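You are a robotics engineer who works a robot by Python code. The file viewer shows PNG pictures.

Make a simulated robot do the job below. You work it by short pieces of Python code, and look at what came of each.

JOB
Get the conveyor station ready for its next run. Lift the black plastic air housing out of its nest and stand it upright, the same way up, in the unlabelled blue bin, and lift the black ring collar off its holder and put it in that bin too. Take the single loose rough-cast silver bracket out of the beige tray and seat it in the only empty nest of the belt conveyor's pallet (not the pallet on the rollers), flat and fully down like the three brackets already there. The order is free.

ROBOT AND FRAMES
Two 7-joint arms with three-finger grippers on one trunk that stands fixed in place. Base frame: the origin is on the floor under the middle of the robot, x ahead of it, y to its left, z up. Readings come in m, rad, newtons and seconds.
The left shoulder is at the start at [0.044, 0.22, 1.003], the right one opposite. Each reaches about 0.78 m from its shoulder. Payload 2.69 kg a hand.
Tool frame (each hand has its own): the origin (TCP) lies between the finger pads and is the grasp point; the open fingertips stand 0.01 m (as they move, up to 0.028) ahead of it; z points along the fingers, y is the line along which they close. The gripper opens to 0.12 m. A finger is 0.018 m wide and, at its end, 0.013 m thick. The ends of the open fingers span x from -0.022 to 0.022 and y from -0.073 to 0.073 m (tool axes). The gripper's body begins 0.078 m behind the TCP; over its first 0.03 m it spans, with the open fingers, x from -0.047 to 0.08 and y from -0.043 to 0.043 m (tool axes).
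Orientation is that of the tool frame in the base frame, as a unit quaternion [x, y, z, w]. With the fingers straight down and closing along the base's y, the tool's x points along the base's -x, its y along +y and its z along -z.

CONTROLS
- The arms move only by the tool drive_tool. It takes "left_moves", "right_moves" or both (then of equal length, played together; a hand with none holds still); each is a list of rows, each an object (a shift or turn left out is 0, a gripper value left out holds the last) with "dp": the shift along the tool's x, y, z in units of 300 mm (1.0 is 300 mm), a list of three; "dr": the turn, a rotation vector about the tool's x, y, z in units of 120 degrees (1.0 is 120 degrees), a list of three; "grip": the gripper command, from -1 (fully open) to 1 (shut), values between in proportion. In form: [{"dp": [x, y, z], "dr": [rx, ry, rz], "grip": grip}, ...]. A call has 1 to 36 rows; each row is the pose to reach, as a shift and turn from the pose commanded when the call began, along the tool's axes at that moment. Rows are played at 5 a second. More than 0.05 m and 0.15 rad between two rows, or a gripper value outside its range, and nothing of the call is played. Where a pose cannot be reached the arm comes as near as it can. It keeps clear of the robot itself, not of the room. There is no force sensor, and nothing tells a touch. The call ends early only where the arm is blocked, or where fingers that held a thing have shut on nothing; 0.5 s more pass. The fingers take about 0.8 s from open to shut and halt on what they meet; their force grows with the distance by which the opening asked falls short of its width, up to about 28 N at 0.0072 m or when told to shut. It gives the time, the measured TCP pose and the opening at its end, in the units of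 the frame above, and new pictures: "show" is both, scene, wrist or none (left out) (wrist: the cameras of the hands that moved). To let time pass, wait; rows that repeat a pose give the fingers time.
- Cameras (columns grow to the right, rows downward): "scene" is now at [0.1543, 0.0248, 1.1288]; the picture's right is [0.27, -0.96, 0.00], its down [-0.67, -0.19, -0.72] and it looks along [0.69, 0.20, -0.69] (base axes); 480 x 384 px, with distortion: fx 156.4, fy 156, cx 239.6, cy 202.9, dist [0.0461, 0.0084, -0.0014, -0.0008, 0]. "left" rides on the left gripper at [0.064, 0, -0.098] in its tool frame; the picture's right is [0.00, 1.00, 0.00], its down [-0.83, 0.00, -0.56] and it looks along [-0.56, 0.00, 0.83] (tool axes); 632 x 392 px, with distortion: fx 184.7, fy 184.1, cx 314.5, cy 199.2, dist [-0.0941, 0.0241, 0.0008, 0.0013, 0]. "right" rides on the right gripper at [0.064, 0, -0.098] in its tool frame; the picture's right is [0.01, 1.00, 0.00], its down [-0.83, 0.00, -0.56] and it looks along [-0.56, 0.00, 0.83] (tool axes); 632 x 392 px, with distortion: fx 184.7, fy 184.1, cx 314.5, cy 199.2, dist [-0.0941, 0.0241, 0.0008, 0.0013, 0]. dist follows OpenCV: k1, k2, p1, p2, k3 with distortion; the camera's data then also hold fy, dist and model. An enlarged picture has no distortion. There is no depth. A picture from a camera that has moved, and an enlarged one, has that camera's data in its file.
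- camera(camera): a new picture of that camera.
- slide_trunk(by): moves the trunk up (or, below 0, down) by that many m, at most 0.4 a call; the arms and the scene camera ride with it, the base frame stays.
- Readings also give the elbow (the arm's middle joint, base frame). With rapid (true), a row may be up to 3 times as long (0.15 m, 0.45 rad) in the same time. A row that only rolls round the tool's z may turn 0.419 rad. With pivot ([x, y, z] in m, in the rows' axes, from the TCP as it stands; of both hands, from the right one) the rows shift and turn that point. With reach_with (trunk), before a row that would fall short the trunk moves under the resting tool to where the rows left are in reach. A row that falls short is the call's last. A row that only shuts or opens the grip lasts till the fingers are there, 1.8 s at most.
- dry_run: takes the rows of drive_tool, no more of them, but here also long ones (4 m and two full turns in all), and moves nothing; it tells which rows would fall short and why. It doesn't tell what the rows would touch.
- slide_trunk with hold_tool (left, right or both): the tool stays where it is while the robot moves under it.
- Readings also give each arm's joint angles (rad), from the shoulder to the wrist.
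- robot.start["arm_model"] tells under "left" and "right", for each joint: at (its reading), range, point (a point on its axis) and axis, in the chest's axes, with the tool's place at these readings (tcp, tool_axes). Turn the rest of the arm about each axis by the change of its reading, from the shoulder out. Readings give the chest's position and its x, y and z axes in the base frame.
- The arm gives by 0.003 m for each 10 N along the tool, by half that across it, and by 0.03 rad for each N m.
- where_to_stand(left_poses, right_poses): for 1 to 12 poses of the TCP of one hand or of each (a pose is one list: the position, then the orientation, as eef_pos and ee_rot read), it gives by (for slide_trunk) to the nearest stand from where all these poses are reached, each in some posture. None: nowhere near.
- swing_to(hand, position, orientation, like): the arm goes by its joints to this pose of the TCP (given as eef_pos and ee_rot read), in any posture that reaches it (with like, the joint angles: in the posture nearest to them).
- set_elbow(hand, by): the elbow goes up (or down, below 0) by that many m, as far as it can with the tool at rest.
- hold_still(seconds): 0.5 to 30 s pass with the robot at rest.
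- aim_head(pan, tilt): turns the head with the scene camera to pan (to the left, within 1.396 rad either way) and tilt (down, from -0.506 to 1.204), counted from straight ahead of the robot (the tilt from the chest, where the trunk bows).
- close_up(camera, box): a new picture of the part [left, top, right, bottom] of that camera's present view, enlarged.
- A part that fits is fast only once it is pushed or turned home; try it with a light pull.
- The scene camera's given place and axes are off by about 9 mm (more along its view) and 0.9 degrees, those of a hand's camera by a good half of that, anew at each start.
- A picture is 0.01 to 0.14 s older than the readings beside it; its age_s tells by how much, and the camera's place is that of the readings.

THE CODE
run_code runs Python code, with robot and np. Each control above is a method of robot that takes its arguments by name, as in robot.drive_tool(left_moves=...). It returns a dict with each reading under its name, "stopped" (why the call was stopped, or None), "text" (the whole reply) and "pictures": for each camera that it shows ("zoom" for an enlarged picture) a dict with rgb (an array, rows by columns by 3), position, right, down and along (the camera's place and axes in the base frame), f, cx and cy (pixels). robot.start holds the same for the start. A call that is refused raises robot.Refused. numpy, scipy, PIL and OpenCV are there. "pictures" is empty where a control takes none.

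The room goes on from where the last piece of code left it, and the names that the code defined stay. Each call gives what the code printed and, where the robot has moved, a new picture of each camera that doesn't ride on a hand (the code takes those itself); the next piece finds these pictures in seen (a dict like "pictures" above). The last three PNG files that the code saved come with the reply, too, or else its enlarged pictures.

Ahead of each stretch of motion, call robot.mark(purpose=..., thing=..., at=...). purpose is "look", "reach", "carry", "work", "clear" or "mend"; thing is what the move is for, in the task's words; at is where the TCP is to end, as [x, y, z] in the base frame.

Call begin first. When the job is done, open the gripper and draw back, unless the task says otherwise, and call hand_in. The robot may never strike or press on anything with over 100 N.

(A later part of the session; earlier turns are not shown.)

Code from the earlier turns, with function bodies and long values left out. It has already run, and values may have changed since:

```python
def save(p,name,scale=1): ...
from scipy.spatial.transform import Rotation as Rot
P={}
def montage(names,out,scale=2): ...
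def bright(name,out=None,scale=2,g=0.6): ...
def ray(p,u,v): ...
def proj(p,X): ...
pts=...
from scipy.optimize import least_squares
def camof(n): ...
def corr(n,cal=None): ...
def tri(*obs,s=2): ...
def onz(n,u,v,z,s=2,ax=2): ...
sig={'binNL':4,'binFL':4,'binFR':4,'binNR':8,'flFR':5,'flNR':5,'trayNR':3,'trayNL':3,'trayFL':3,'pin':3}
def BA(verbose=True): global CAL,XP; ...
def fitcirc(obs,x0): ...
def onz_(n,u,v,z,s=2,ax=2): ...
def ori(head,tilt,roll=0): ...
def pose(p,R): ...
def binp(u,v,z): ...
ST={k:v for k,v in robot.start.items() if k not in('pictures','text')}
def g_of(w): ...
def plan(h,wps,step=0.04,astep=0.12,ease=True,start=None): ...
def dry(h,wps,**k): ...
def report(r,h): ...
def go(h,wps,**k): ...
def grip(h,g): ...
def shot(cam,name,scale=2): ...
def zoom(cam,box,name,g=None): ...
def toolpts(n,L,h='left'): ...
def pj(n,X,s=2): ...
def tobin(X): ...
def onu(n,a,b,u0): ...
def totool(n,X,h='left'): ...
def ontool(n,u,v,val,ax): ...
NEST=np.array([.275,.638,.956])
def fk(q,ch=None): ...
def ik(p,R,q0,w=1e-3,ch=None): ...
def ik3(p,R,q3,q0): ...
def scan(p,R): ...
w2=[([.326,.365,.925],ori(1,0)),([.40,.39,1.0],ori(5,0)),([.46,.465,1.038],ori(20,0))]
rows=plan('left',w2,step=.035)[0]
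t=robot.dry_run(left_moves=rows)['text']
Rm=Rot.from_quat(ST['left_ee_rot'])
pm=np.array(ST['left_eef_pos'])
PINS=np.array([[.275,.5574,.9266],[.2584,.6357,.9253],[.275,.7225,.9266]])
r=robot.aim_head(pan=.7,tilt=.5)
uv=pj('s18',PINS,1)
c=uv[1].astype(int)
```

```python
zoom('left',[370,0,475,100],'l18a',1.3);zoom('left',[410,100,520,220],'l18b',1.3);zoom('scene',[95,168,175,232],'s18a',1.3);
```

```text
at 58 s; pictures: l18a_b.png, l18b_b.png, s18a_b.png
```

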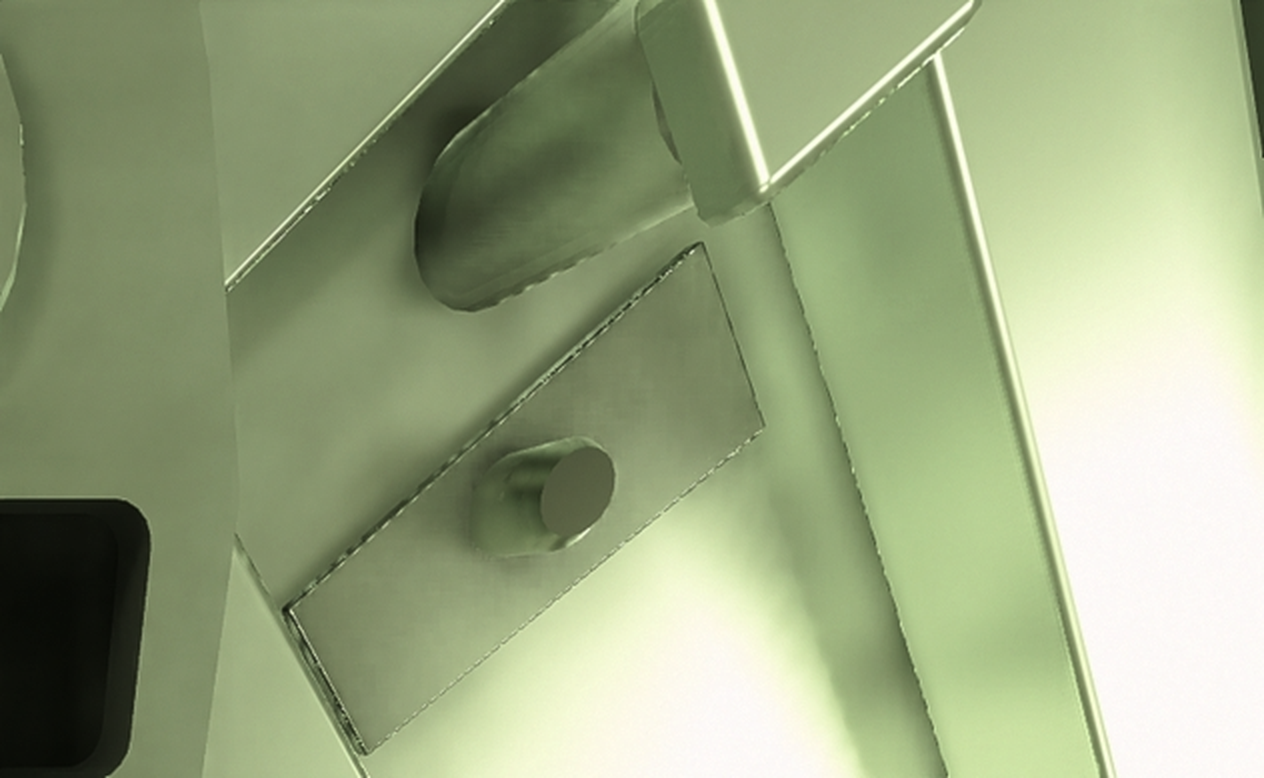

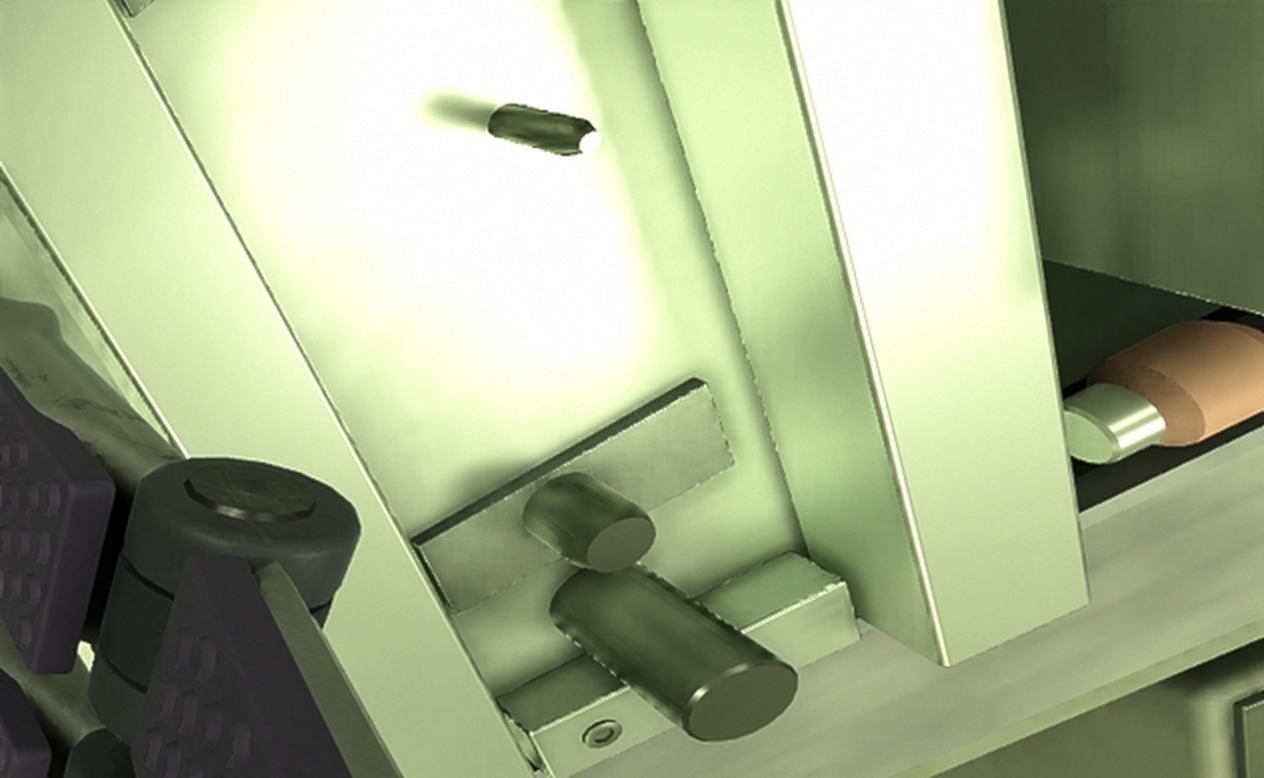

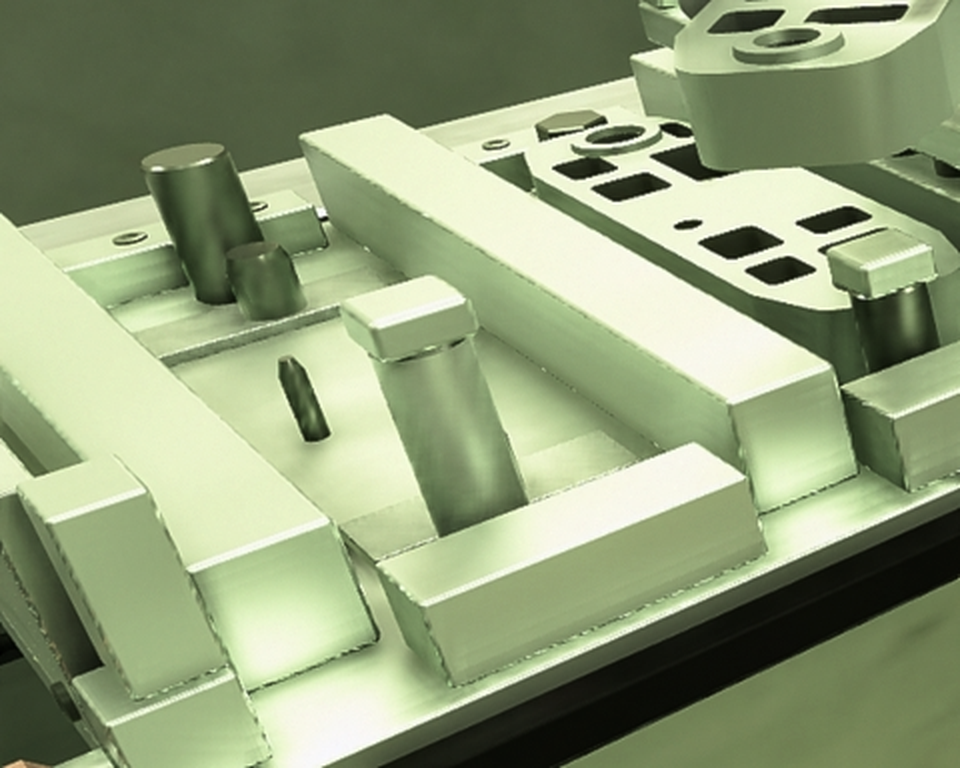

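```python
pts.update({
'pin1':[('lz8',500,288),('l18a',578,492)],
'thin':[('lz8',1008,154),('l18b',590,141),('s18a',286,358)],
'pin2':[('l18b',620,544),('s18a',253,250)],
'endpost':[('l18b',741,701),('s18a',184,156),('lz2',1134,133)],
'scrJ':[('l18b',601,733),('s18a',255,207)],
'divLfar':[('l18b',945,665),('s18z1',234,320)],
'divLfar2':[('l18b',1088,601),('s18z1',144,342)],
'divRnear':[('lz8',142,556),('s18a',729,404)],
'divRnear2':[('lz8',95,709),('s18a',833,368)],
'padA':[('lz8',403,515),('l18a',369,751),('s18a',602,432)],
'padB':[('l18a',763,428),('s18a',341,524)],
'clampA':[('lz8',653,178),('l18a',766,186),('s18a',433,276)],
'n2H1':[('lz7',258,409),('l17z1',335,290)],
'n2H2':[('lz7',950,412),('l17z1',897,569),('s18a',614,135)],
'n2S':[('lz7',618,331),('l17z1',681,349),('s18a',688,225)],
'n2scr':[('lz7',1199,328),('l17z1',1078,574),('s18a',495,145)],
})
for k in('divLfar','divLfar2','divRnear','divRnear2','padA','padB','clampA'):sig[k]=3
pts['brH1']+=[('l14z1',631,81)];pts['brS']+=[('l14z1',697,528)];pts['brH2']+=[('l14z1',626,766)]
for k,o in dict(post=(294,288),scrA=(278,146),scrB=(355,172),scrC=(283,184),scrD=(357,207),bolt=(473,359),scrI=(271,337),scrF=(286,407)).items(): pts[k]+=[('l17',)+o]
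pts['bolt']+=[('l18',263,243)];pts['scrE']+=[('l18',389,295)]
BA(False)
for k in list(pts)[-16:]+['brH1','brH2','brS']:print(k,*tri(*pts[k]))
print(np.linalg.norm(XP['pin1']-XP['pin2']),np.linalg.norm(XP['brH1']-XP['brH2']),np.linalg.norm(XP['n2H1']-XP['n2H2']))
zoom('left',[255,0,375,90],'l18c',1.2);zoom('left',[275,215,355,275],'l18d',1.2);
```

```text
cost 404.4444613252096 418
[[ 0.0029  0.0017  0.0202  0.0005  0.0005  0.0064]
 [ 0.0007  0.0032  0.0064 -0.0071  0.0032  0.0024]
 [-0.0055 -0.0038 -0.0038 -0.006   0.0033  0.0068]]
[[0.0005 0.0007 0.0003 0.0011 0.0008 0.0005]
 [0.0004 0.0005 0.0004 0.0008 0.0006 0.0009]
 [0.0006 0.0007 0.0005 0.0019 0.0018 0.0018]]
pin1 [0.2762 0.5579 0.9269] [0.0002, 0.0002]
thin [0.2597 0.6357 0.9256] [0.0003, 0.0003, 0.0001]
pin2 [0.2778 0.7239 0.9254] [0.0001, 0.0001]
endpost [0.278  0.7313 0.9476] [0.0159, 0.0085, 0.0215]
scrJ [0.2937 0.7861 0.9179] [0.0001, 0.0001]
divLfar [0.2351 0.7948 0.9335] [0.0, 0.0]
divLfar2 [0.2094 0.7952 0.9332] [0.0, 0.0]
divRnear [0.3143 0.5058 0.9334] [0.0001, 0.0001]
divRnear2 [0.3399 0.5066 0.9326] [0.0005, 0.0005]
padA [0.3062 0.5731 0.9062] [0.0008, 0.0005, 0.0005]
padB [0.246  0.5728 0.9065] [0.0, 0.0]
clampA [0.2732 0.5368 0.9726] [0.0007, 0.0005, 0.0004]
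n2H1 [0.3807 0.5614 0.9282] [0.0001, 0.0001]
n2H2 [0.3825 0.7274 0.93  ] [0.0004, 0.0003, 0.0002]
n2S [0.3646 0.6381 0.9276] [0.0003, 0.0002, 0.0001]
n2scr [0.3663 0.7913 0.9164] [0.0004, 0.0003, 0.0001]
brH1 [0.3157 0.3509 0.8013] [0.0002, 0.0001, 0.0005, 0.0003, 0.0003, 0.0002]
brH2 [0.4813 0.3486 0.8017] [0.0003, 0.0005, 0.0004, 0.0004]
brS [0.3934 0.3669 0.7993] [0.0001, 0.0001, 0.0003, 0.0001, 0.0002, 0.0002, 0.0001]
0.16596972697252854 0.1655697397194584 0.16624123061466978
at 58 s; pictures: l18c_b.png, l18d_b.png
```

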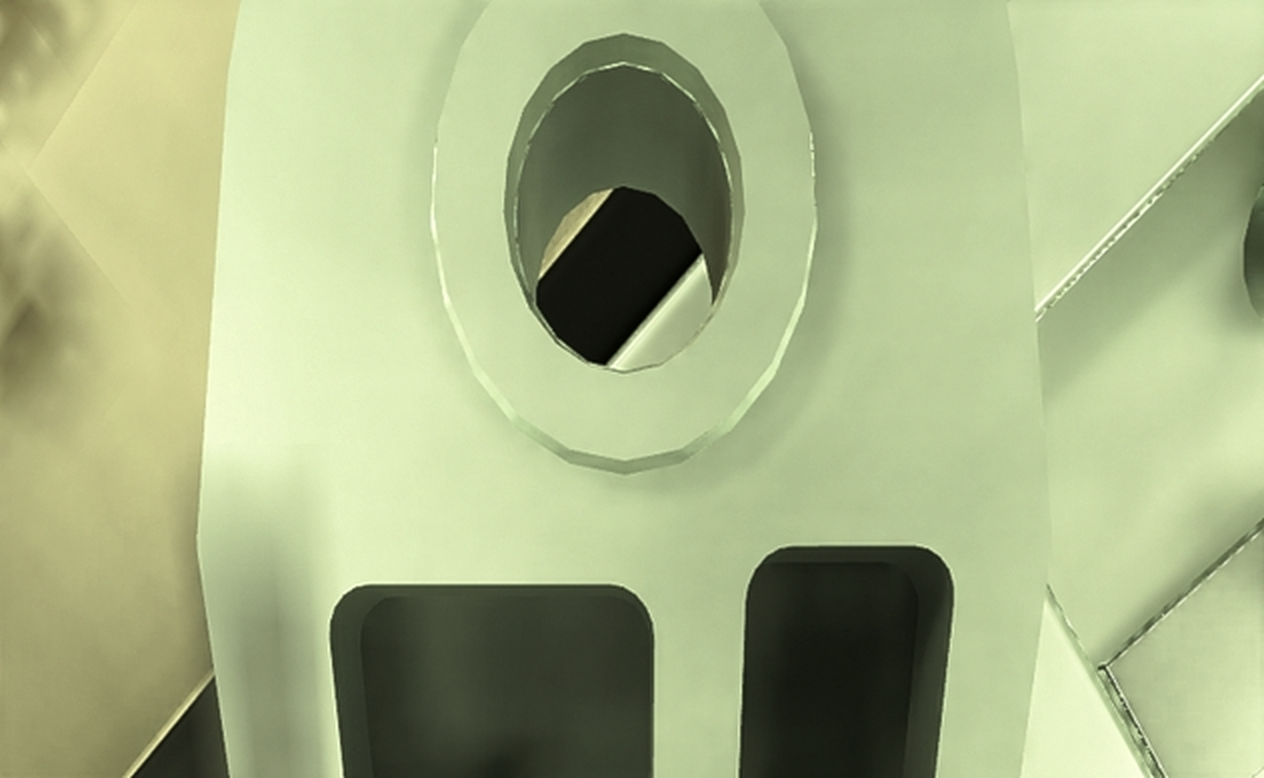

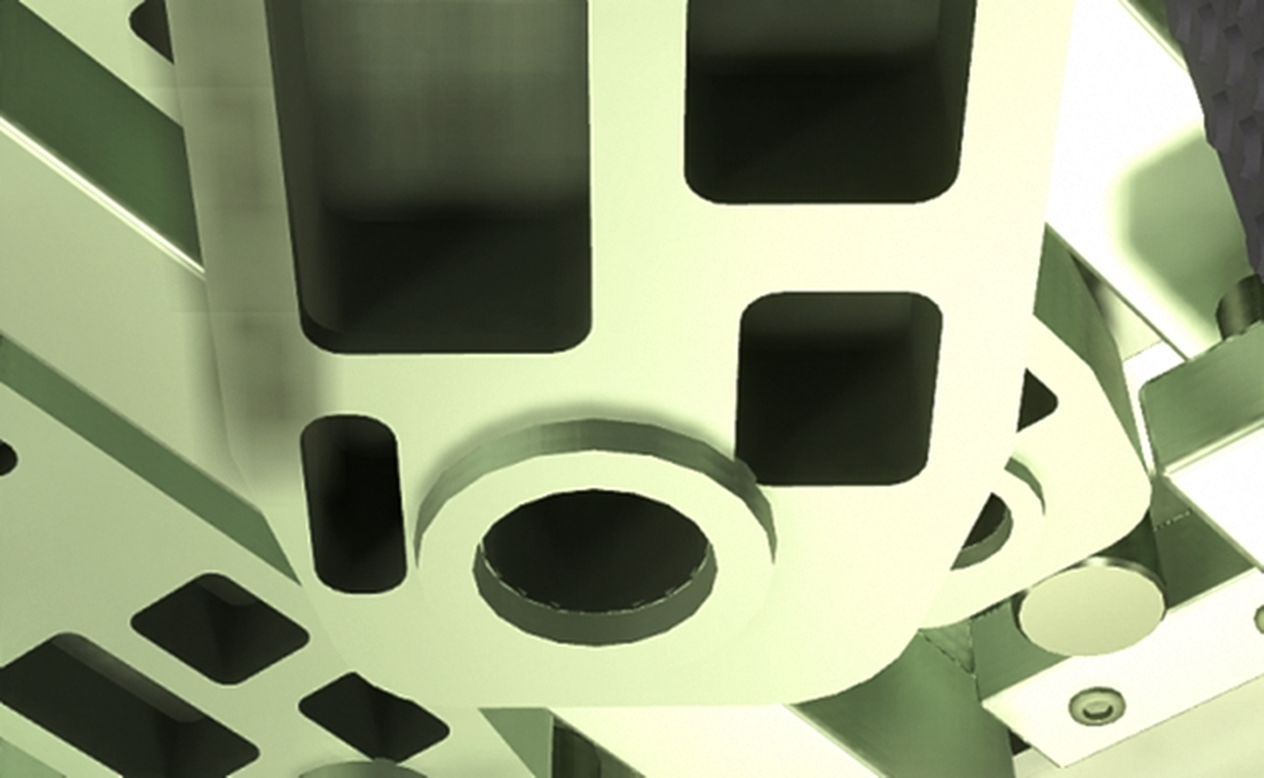

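```python
pts['endpost']=pts['endpost'][:2];pts['pin2']+=[('lz2',1134,133)]
BA(False)
for k in ['pin1','thin','pin2','endpost','clampA','divRnear','divLfar','padA','n2H1','n2H2','n2S','brH1','brH2','brS']:print(k,*tri(*pts[k]))
for k in('brH1','brS','brH2'):print(k,totool('l14z1',XP[k]).round(4))
zt=totool('l14z1',(XP['brH1']+XP['brH2'])/2)[2]
def circ_tool(n,uv,z):
    Q=np.array([ontool(n,u,v,z,2)[:2] for u,v in uv])
    A=np.c_[2*Q,np.ones(len(Q))];s=np.linalg.lstsq(A,(Q**2).sum(1),rcond=None)[0]
    return np.r_[s[:2],z],np.sqrt(s[2]+s[:2]@s[:2])
h1,r1=circ_tool('l18c',[(625,33),(625,373),(504,210),(745,210)],zt)
h2,r2=circ_tool('l18d',[(595,489),(595,646),(473,566),(718,566)],zt)
hs=ontool('l16z1',696,528,zt+.0025,2)
print(h1,r1,h2,r2,hs,np.linalg.norm(h1-h2))
print('pin1 top dia',np.linalg.norm(onz('l18a',590,446,XP['pin1'][2])-onz('l18a',566,538,XP['pin1'][2])),'body',np.linalg.norm(onz('l18a',572,436,XP['pin1'][2]-.004)-onz('l18a',560,551,XP['pin1'][2]-.004)))
def seat(H,Q):
    def f(x):return ((ori(x[2],0).apply(H))[:,:2]+x[:2]-Q[:,:2]).ravel()
    s=least_squares(f,[.275,.638,90]);print('seat',s.x.round(4),s.fun.round(4));return s.x
HT=np.array([h1,hs,h2]);PINS=np.array([XP[k] for k in('pin1','thin','pin2')]);SE=seat(HT,PINS)
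```

```text
cost 67.19741881658321 418
[[ 0.0031  0.0019  0.0202  0.0007  0.0004  0.0065]
 [ 0.001   0.003   0.0065 -0.0081  0.0027  0.002 ]
 [-0.0057 -0.004  -0.0037 -0.0063  0.0035  0.0066]]
[[0.0005 0.0007 0.0003 0.0011 0.0007 0.0005]
 [0.0004 0.0005 0.0004 0.0007 0.0006 0.0009]
 [0.0006 0.0007 0.0005 0.0019 0.0018 0.0018]]
pin1 [0.2763 0.558  0.9265] [0.0001, 0.0001]
thin [0.2598 0.6357 0.9255] [0.0002, 0.0002, 0.0002]
pin2 [0.278  0.724  0.9255] [0.0003, 0.0001, 0.0003]
endpost [0.2771 0.7588 0.9463] [0.0002, 0.0002]
clampA [0.2733 0.5369 0.9724] [0.0006, 0.0004, 0.0004]
divRnear [0.3145 0.5058 0.9333] [0.0, 0.0]
divLfar [0.2352 0.7946 0.9335] [0.0001, 0.0001]
padA [0.3063 0.5732 0.906 ] [0.0007, 0.0005, 0.0004]
n2H1 [0.3809 0.5615 0.928 ] [0.0001, 0.0001]
n2H2 [0.3826 0.727  0.93  ] [0.0005, 0.0004, 0.0003]
n2S [0.3647 0.638  0.9276] [0.0004, 0.0003, 0.0002]
brH1 [0.3159 0.351  0.801 ] [0.0003, 0.0001, 0.0005, 0.0003, 0.0003, 0.0003]
brH2 [0.4816 0.3488 0.8014] [0.0003, 0.0005, 0.0004, 0.0004]
brS [0.3936 0.367  0.799 ] [0.0002, 0.0001, 0.0002, 0.0002, 0.0002, 0.0001, 0.0002]
brH1 [0.0799 0.0014 0.0173]
brS [0.0021 0.0173 0.0192]
brH2 [-0.0858 -0.0011  0.0166]
[0.08009983 0.00154964 0.01692769] 0.006975314250666478 [-0.08700148 -0.00115563  0.01692769] 0.00908256534411476 [0.0024 0.0174 0.0194] 0.1671232039393399
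pin1 top dia 0.009360555539069242 body 0.012093386622447787
seat [ 0.2773  0.6378 90.3254] [-0.0001 -0.0004  0.0001 -0.0004  0.      0.0008]
at 58 s; pictures: none, as the robot has not moved
```

```python
Rn=ori(90.4,0);N0=np.array([.2773,.638,.978])
robot.mark(purpose='carry',thing='loose rough-cast silver bracket',at=[.2773,.638,.961])
w3=[([.335,.612,1.028],ori(78,0)),([.288,.638,1.010],ori(89.5,0),None,1.3),([.2773,.638,.995],Rn,None,2),(N0,Rn,None,2.5)]
rows,_,_,Y=plan('left',w3,step=.03,astep=.1);t=robot.dry_run(left_moves=rows)['text'];print(t,Y[:,:3].round(3))
if 'every row' in t:
    r=go('left',w3,step=.03,astep=.1)
    shot('left','l19');zoom('left',[255,0,375,90],'l19c',1.0);zoom('scene',[90,160,170,224],'s19a',1.1)
    print(toolpts('l19c',HT)-PINS, pj('l19c',PINS[0]))
```

```text
every row is in reach [[0.391 0.556 1.035]
 [0.383 0.567 1.035]
 [0.372 0.58  1.033]
 [0.36  0.592 1.032]
 [0.346 0.603 1.03 ]
 [0.332 0.614 1.027]
 [0.314 0.627 1.022]
 [0.295 0.636 1.014]
 [0.282 0.638 1.005]
 [0.277 0.638 0.992]
 [0.277 0.638 0.983]
 [0.277 0.638 0.978]]
t 60.9 stopped None pos [0.2775 0.6394 0.9784] err [0.0002 0.0014 0.0004] roterr [ 0.32 -0.16  0.09] open 0.056 elbow [0.201, 0.3778, 1.193] q [2.88, 0.48, -1.307, 1.009, 0.522, -1.504, 0.243] chest [0.0253, -0.0, 1.0106]
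[[4.20311135e-04 1.30809518e-03 3.45580217e-02]
 [3.38761436e-04 1.31346608e-03 3.34110656e-02]
 [4.35913058e-05 2.51274484e-03 3.64843929e-02]] [[641.40657124 316.46549934]]
at 61 s; pictures: scene, l19.png, l19c_b.png, s19a_b.png
```

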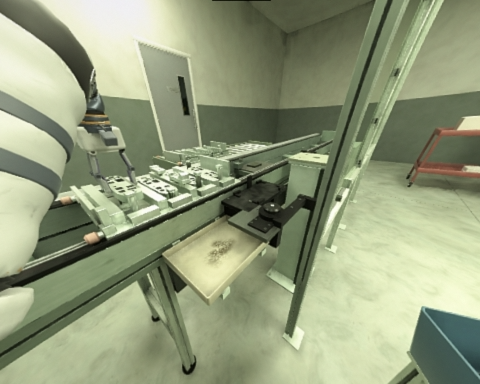

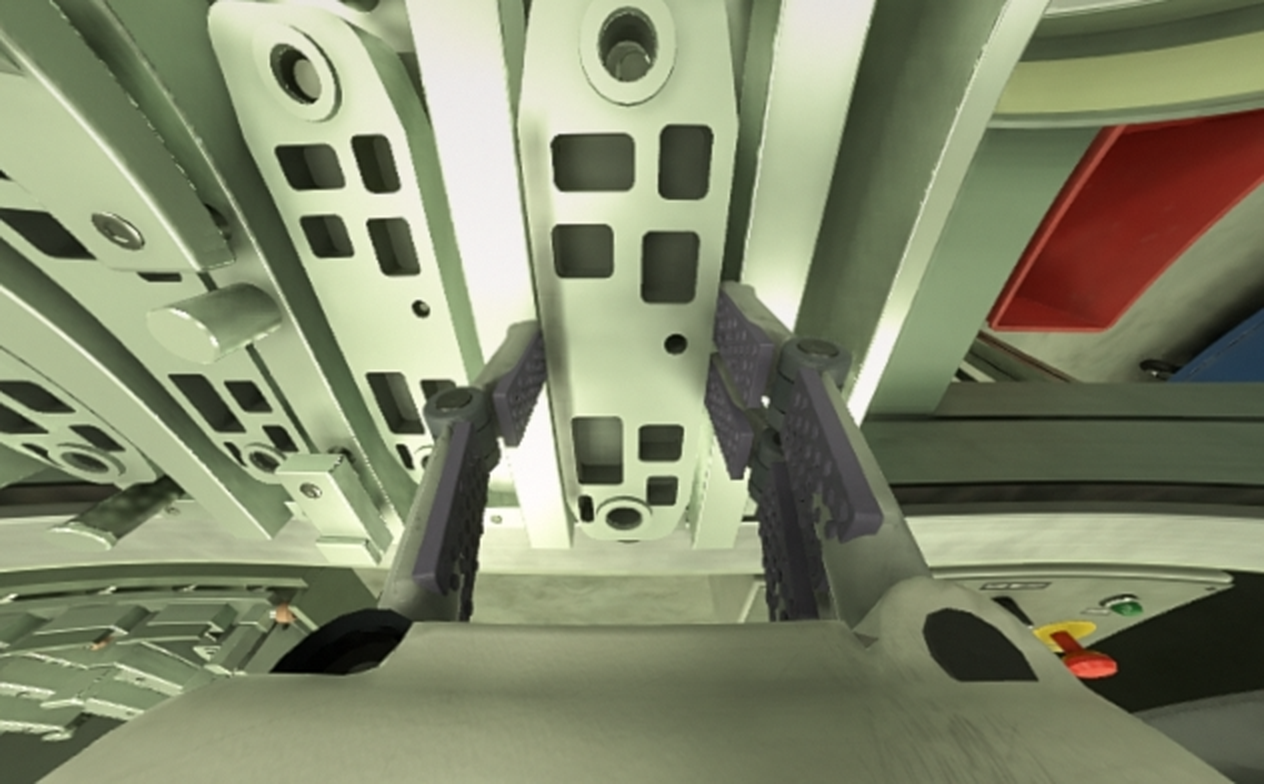

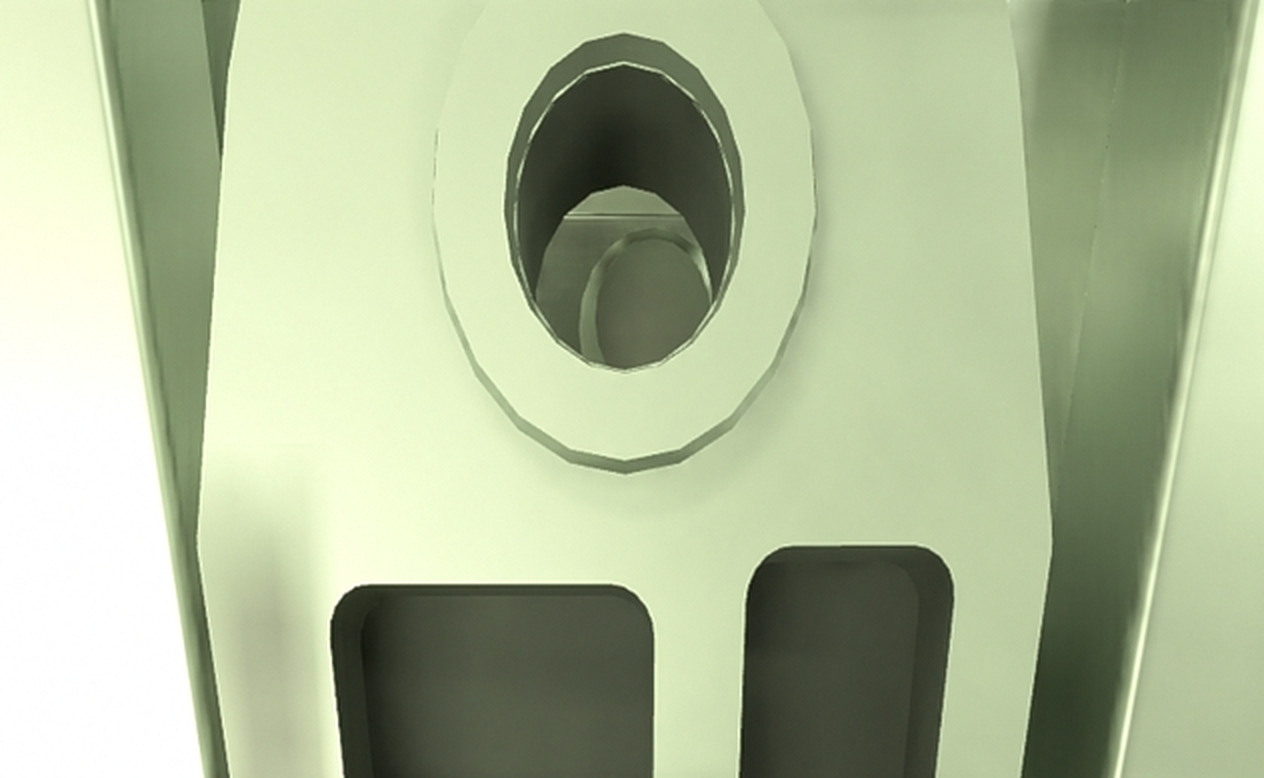

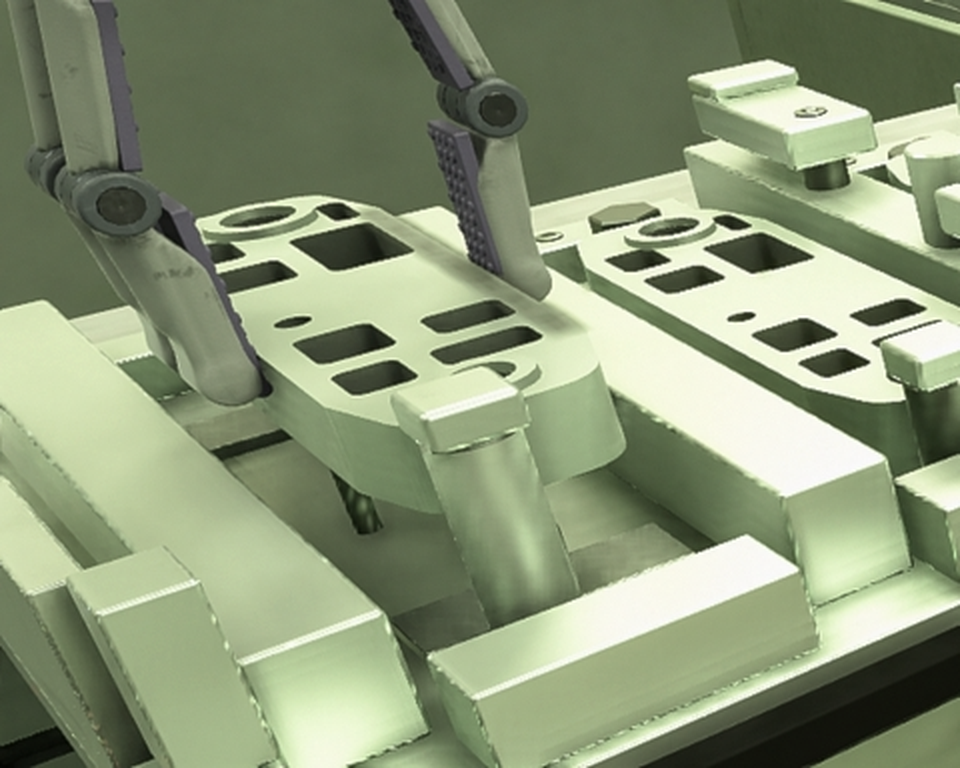

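```python
def pinfit(n,uv,z,r=.0047):
    Q=np.array([onz_(n,u,v,z)[:2] for u,v in uv])
    s=least_squares(lambda c:np.linalg.norm(Q-c,axis=1)-r,PINS[0][:2]);return s.x,s.fun.round(4)
c,res=pinfit('l19c',[(595,318),(655,238),(612,262),(698,265),(601,355)],PINS[0][2]);print(c,res,'hole bottom',toolpts('l19c',HT[0]+[0,0,.024]))
zoom('left',[250,225,380,290],'l19d',1.3)
print(pj('l19d',[XP['divLfar'],XP['divLfar2'],XP['endpost']]))
print(pj('s19a',toolpts('l19c',HT)),pj('s19a',[XP['n2H2'],XP['n2S']]))
```

```text
[0.27524563 0.55834848] [-0.  0.  0. -0. -0.] hole bottom [0.27674561 0.55952324 0.9370165 ]
[[ 929.84120187  543.86577736]
 [1118.57764316  543.61784263]
 [ 620.26751527  462.84808565]]
[[480.20568343 381.40488802]
 [289.97118021 328.44871792]
 [254.37502946 220.41251063]] [[668.33082011 228.49118509]
 [742.09371005 318.27705267]]
at 61 s; pictures: l19d_b.png
```

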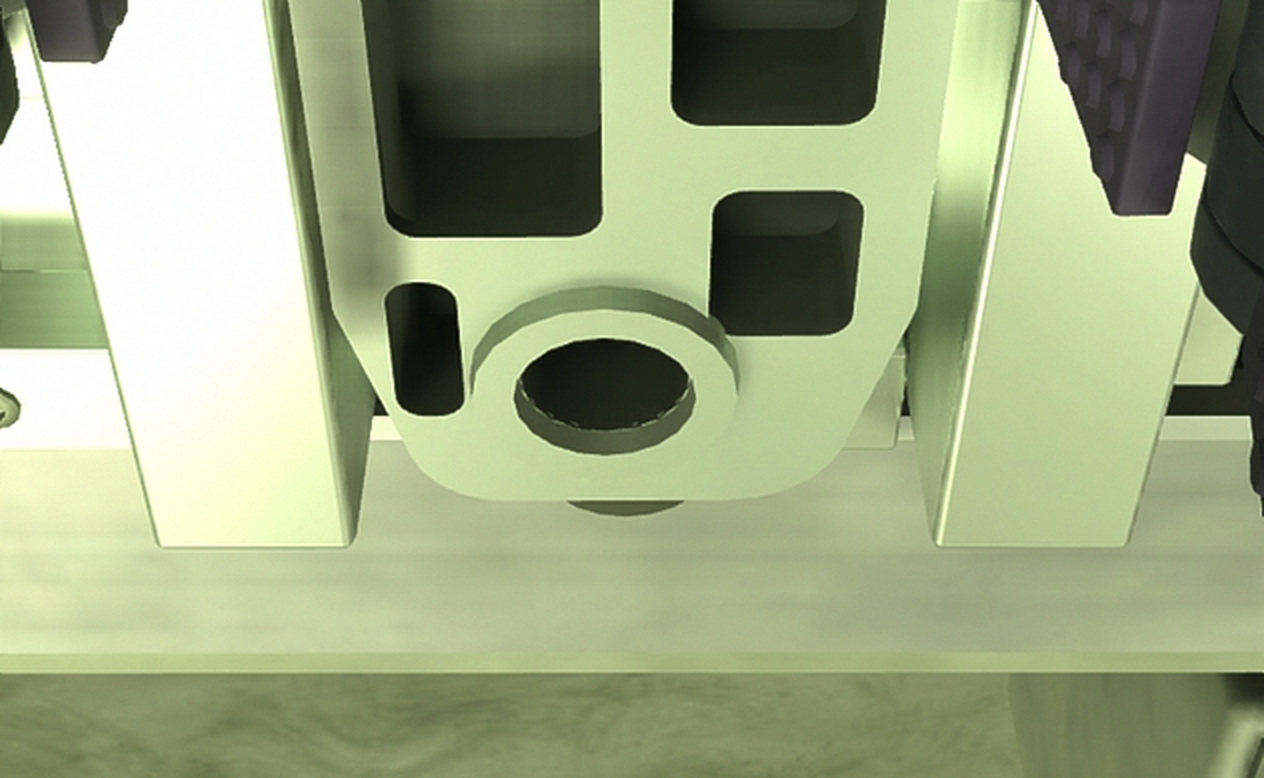

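```python
Rn=Rot.from_euler('x',-.25,degrees=True)*ori(90.3,0);N1=np.array([.2760,.6369,.9685])
r=go('left',[(N1,Rn)],step=.005)
zoom('left',[255,0,375,90],'l20c',1.0);zoom('left',[250,225,380,290],'l20d',1.3)
print(toolpts('l20c',HT+[0,0,.024])-PINS, pj('l20c',PINS[0]));print(pj('l20d',[XP['divLfar'],XP['divLfar2'],XP['endpost']]))
```

```text
t 61.7 stopped None pos [0.2765 0.6376 0.9696] err [0.0005 0.0007 0.0011] roterr [ 0.57 -0.16  0.19] open 0.056 elbow [0.2105, 0.3783, 1.1872] q [2.831, 0.463, -1.347, 1.054, 0.597, -1.489, 0.197] chest [0.0262, 0.0005, 1.0109]
[[-0.00051237 -0.00035584  0.0017585 ]
 [-0.00059392 -0.00035046  0.00061155]
 [-0.00088909  0.00084881  0.00368487]] [[617.46482227 329.73738975]]
[[ 927.75787865  612.155318  ]
 [1121.54894729  611.93685927]
 [ 607.62400355  539.6069538 ]]
at 62 s; pictures: scene, l20c_b.png, l20d_b.png
```

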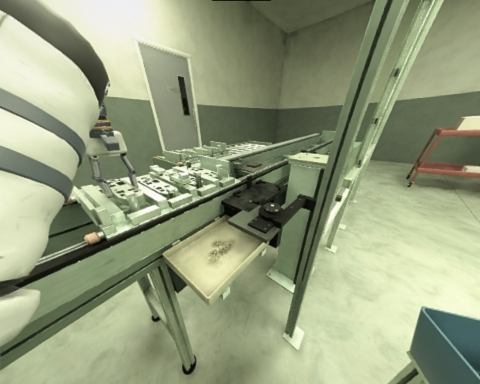

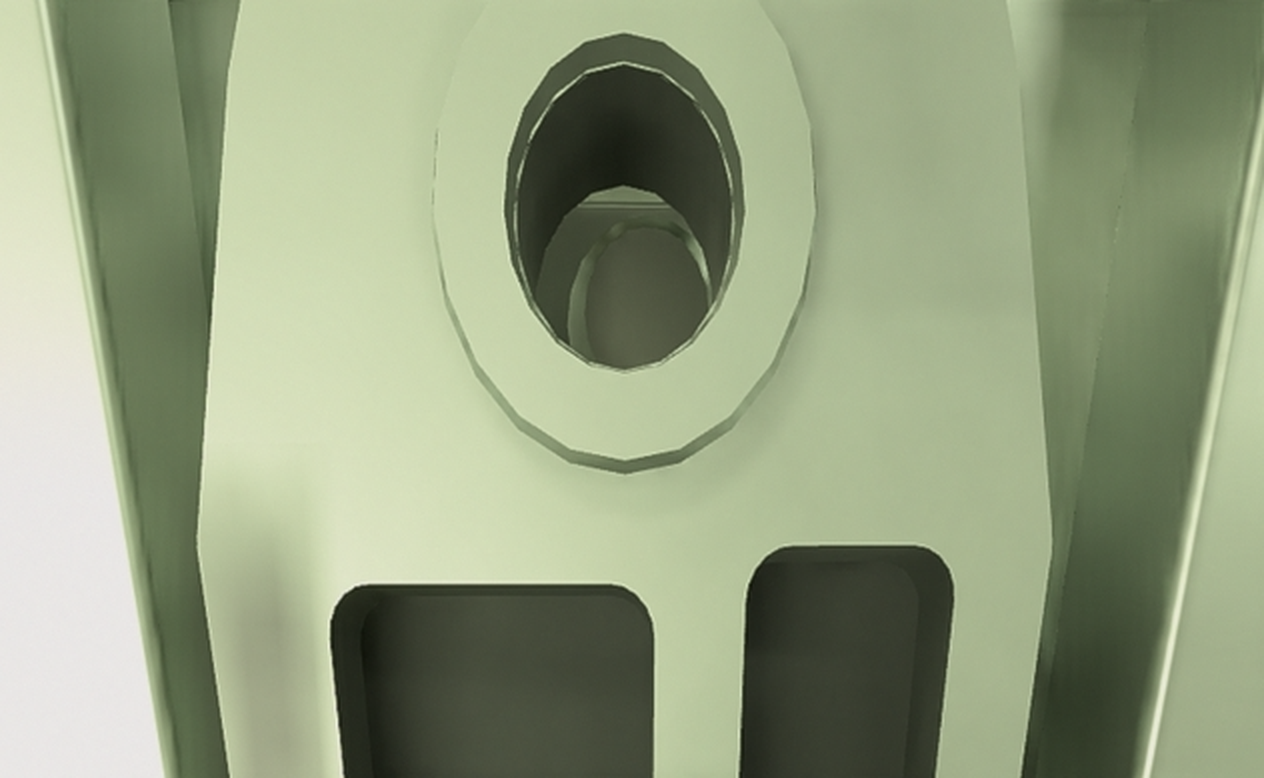

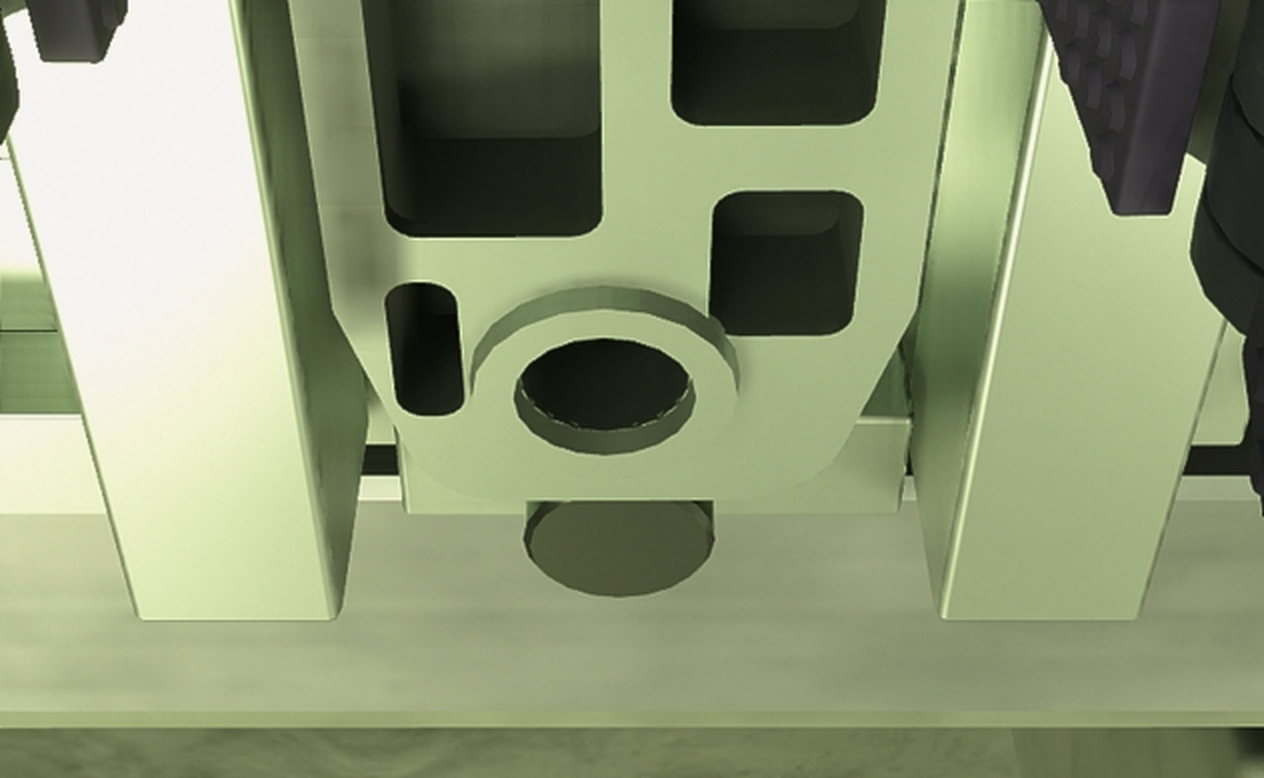

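```python
c,res=pinfit('l20c',[(585,315),(648,226),(602,255),(695,255)],PINS[0][2]);print(c,res,'hole bottom',toolpts('l20c',HT[0]+[0,0,.024]))
Rn=Rot.from_euler('x',-.45,degrees=True)*ori(90.15,0);N2=N1+[-.0015,0,-.0025]
r=go('left',[(N1+[-.0015,0,-.0005],Rn),(N2,Rn)],step=.002)
zoom('left',[255,0,375,90],'l21c',1.0);zoom('left',[250,225,380,290],'l21d',1.3)
print(toolpts('l21c',HT+[0,0,.024])-PINS, pj('l21c',PINS[0]));print(pj('l21d',[XP['divLfar'],XP['divLfar2'],XP['endpost']]))
```

```text
[0.27396934 0.55730346] [-0.  0. -0. -0.] hole bottom [0.27574561 0.55772324 0.9282165 ]
t 62.5 stopped None pos [0.2749 0.6391 0.9658] err [ 0.0004  0.0022 -0.0002] roterr [-0.04  0.16 -0.15] open 0.056 elbow [0.2126, 0.3771, 1.1797] q [2.803, 0.469, -1.382, 1.042, 0.644, -1.518, 0.164] chest [0.0263, 0.0006, 1.0105]
[[-0.00302243  0.00057667 -0.00089991]
 [-0.00245941  0.00068286 -0.00305481]
 [-0.00198165  0.00176102 -0.00135037]] [[592.21399979 322.13726887]]
[[ 935.17695817  651.41989623]
 [1133.46913095  649.9932852 ]
 [ 605.58849972  580.19770626]]
at 63 s; pictures: scene, l21c_b.png, l21d_b.png
```

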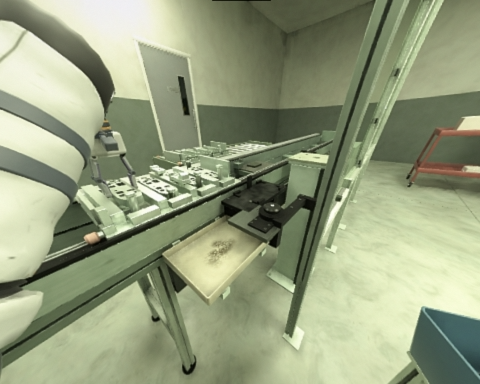

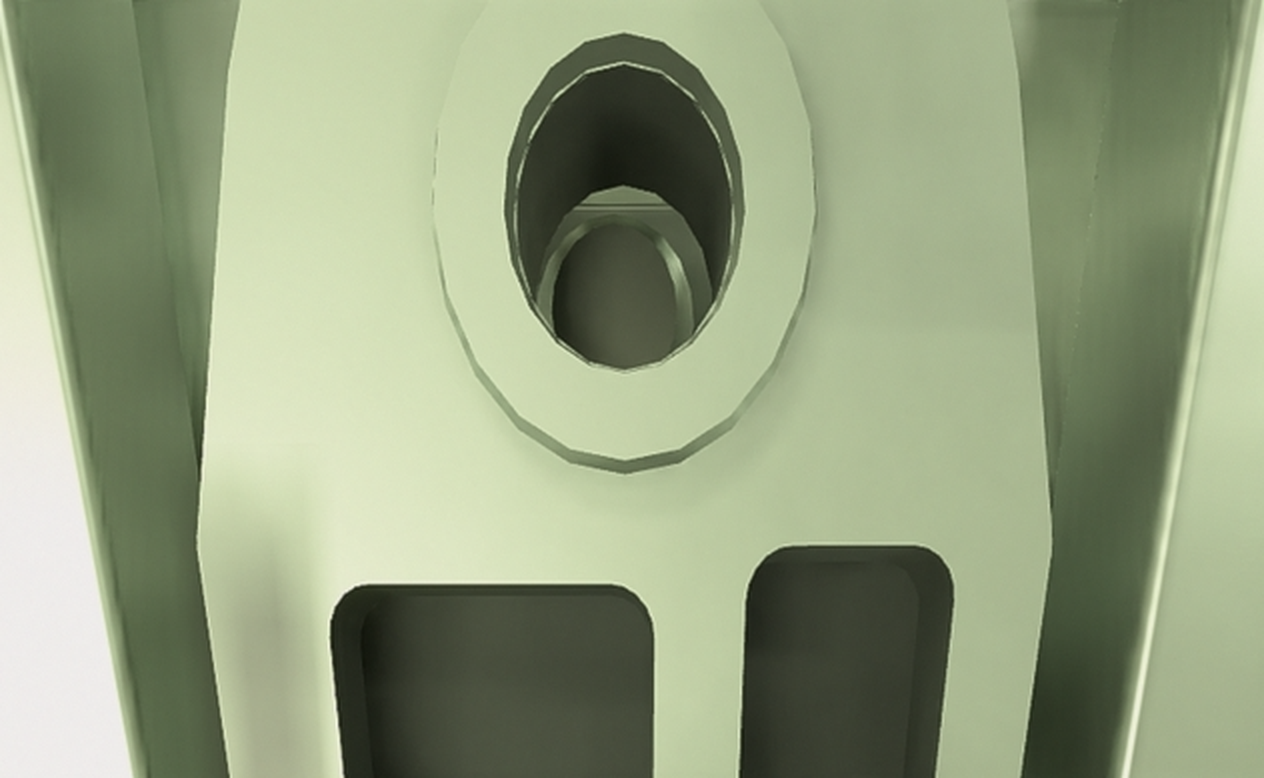

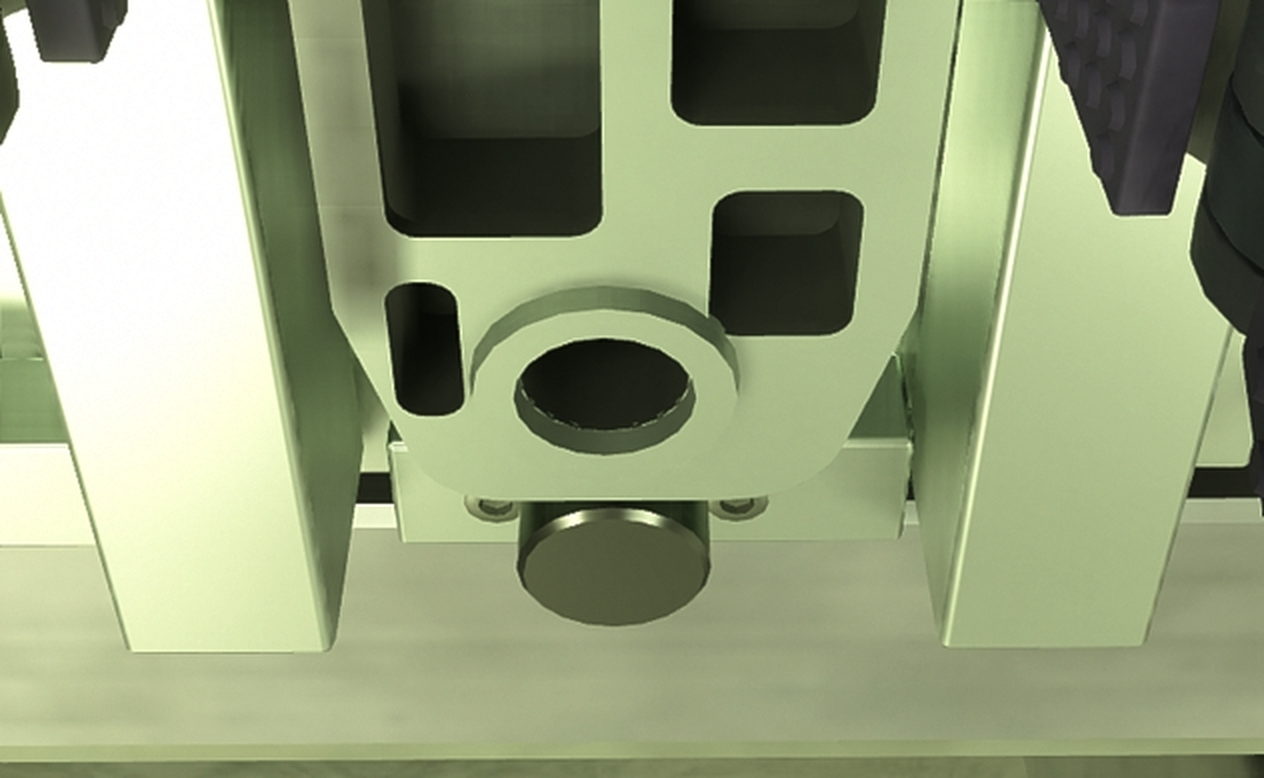

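```python
N3=N2+[.0005,0,0];N3[2]=.9595
r=go('left',[(N3,Rn)],step=.003)
zoom('left',[255,0,375,90],'l22c',1.0);shot('left','l22');zoom('scene',[90,160,170,224],'s22a',1.1);
```

```text
t 63.5 stopped None pos [0.2755 0.6385 0.9627] err [0.0005 0.0016 0.0032] roterr [ 0.29 -0.32 -0.15] open 0.056 elbow [0.222, 0.3724, 1.1739] q [2.737, 0.456, -1.443, 1.07, 0.745, -1.527, 0.113] chest [0.0248, 0.0005, 1.0102]
at 64 s; pictures: scene, l22c_b.png, l22.png, s22a_b.png
```

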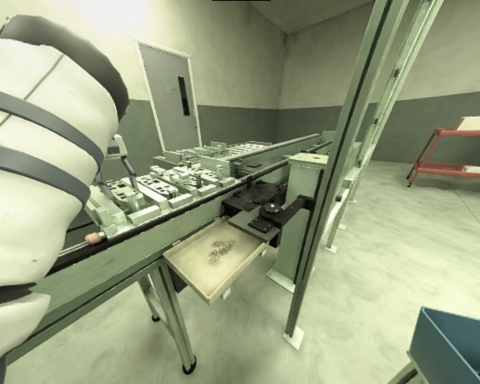

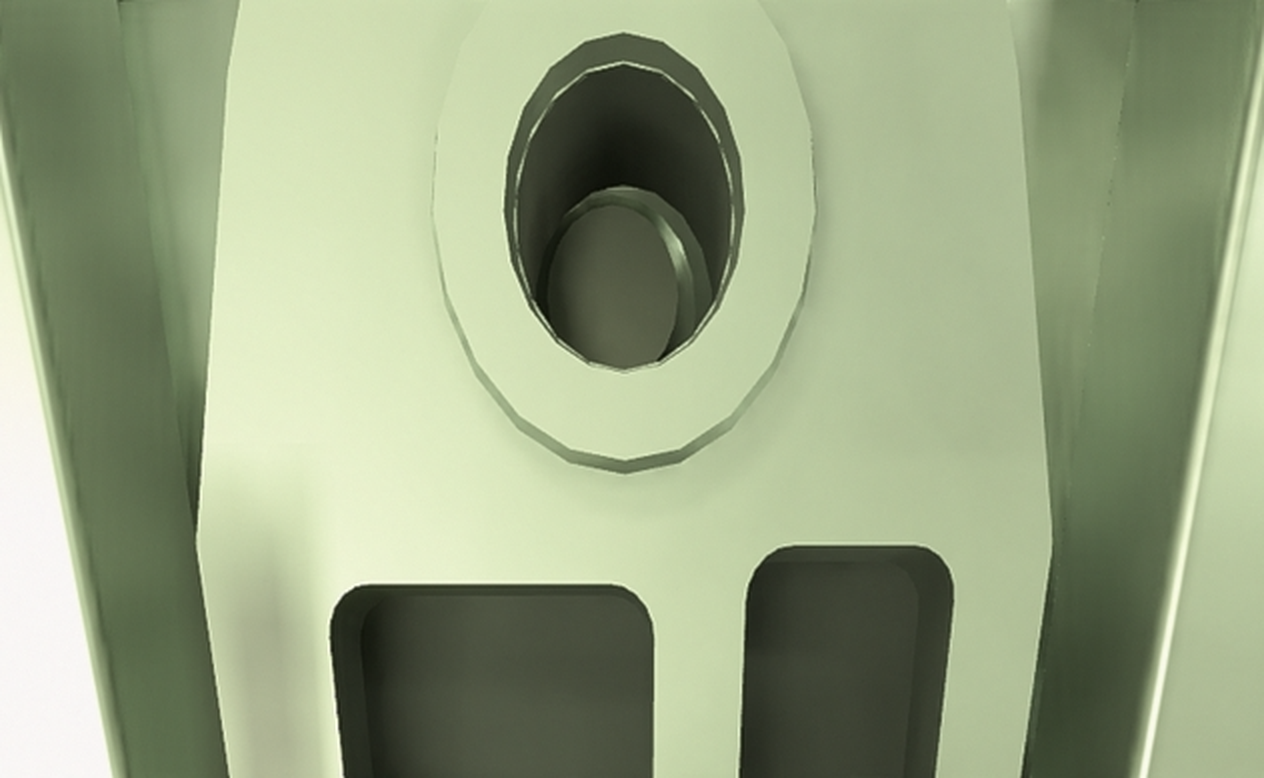

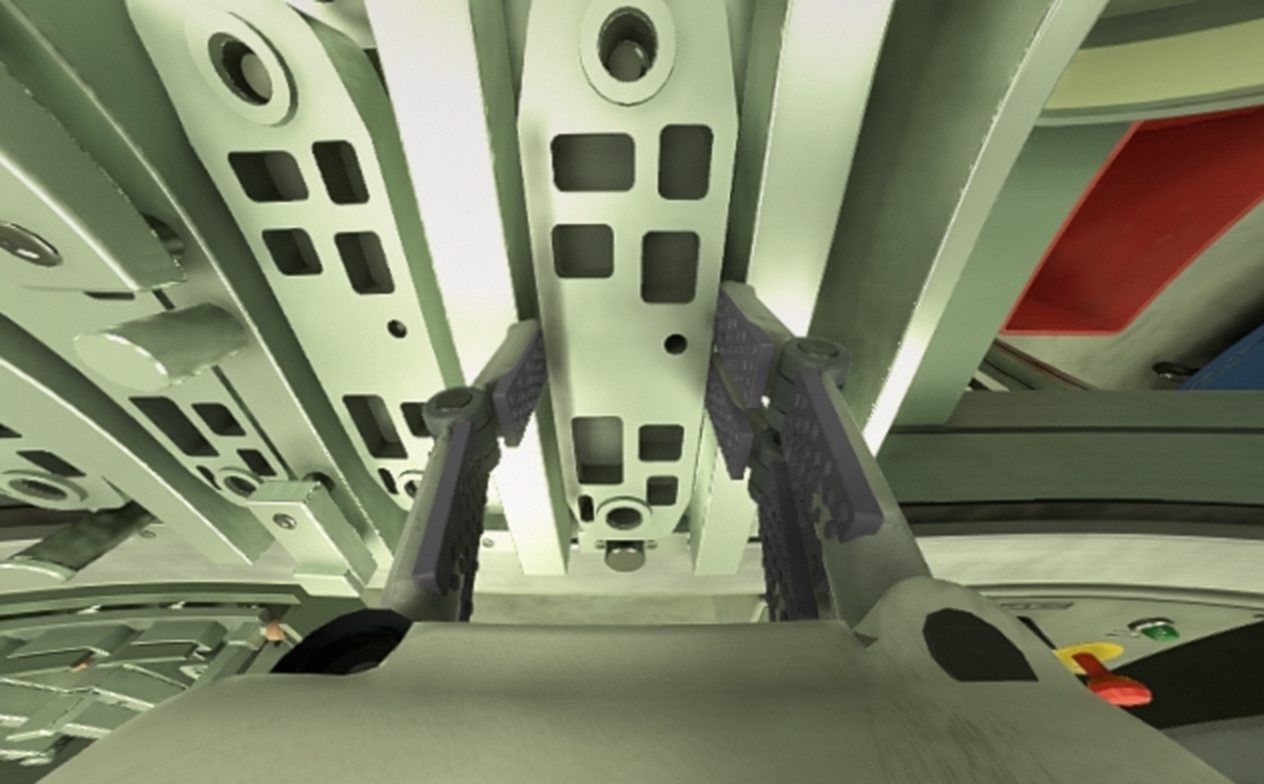

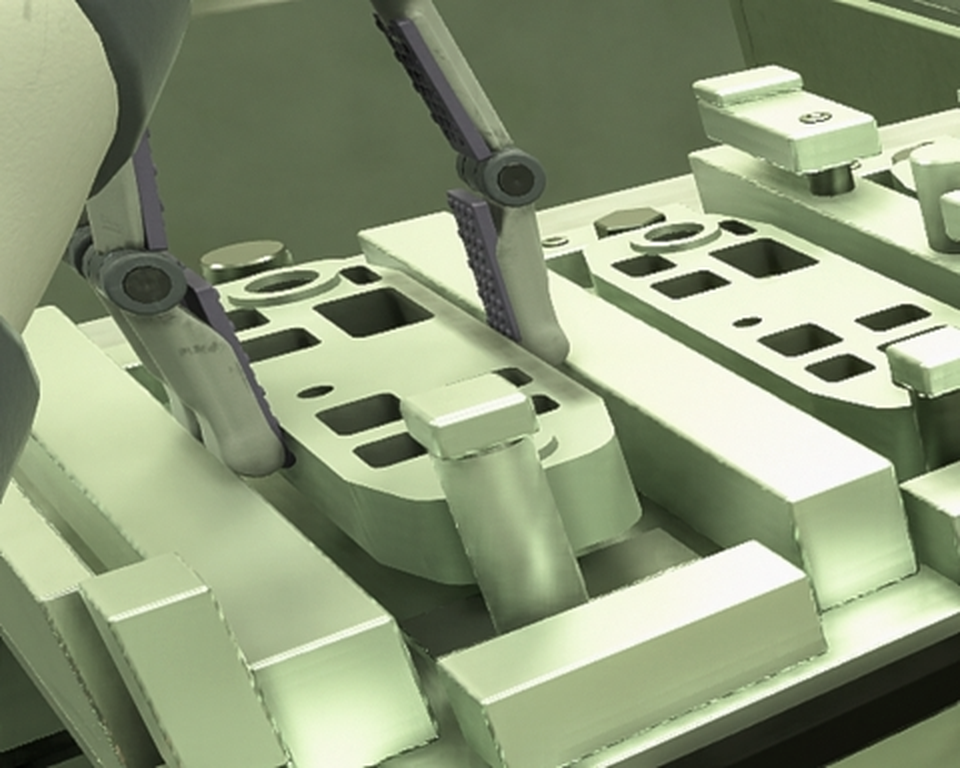

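```python
N4=N3+[.0008,-.0004,0]
r=go('left',[(N4,Rn)],step=.003)
zoom('left',[255,0,375,90],'l23c',1.0);zoom('scene',[90,160,170,224],'s23a',1.1);
```

```text
t 63.8 stopped None pos [0.2755 0.6385 0.9627] err [-0.0003  0.002   0.0032] roterr [ 0.29 -0.32 -0.15] open 0.056 elbow [0.222, 0.3724, 1.1739] q [2.738, 0.456, -1.445, 1.068, 0.745, -1.529, 0.113] chest [0.025, 0.0004, 1.0098]
at 64 s; pictures: scene, l23c_b.png, s23a_b.png
```

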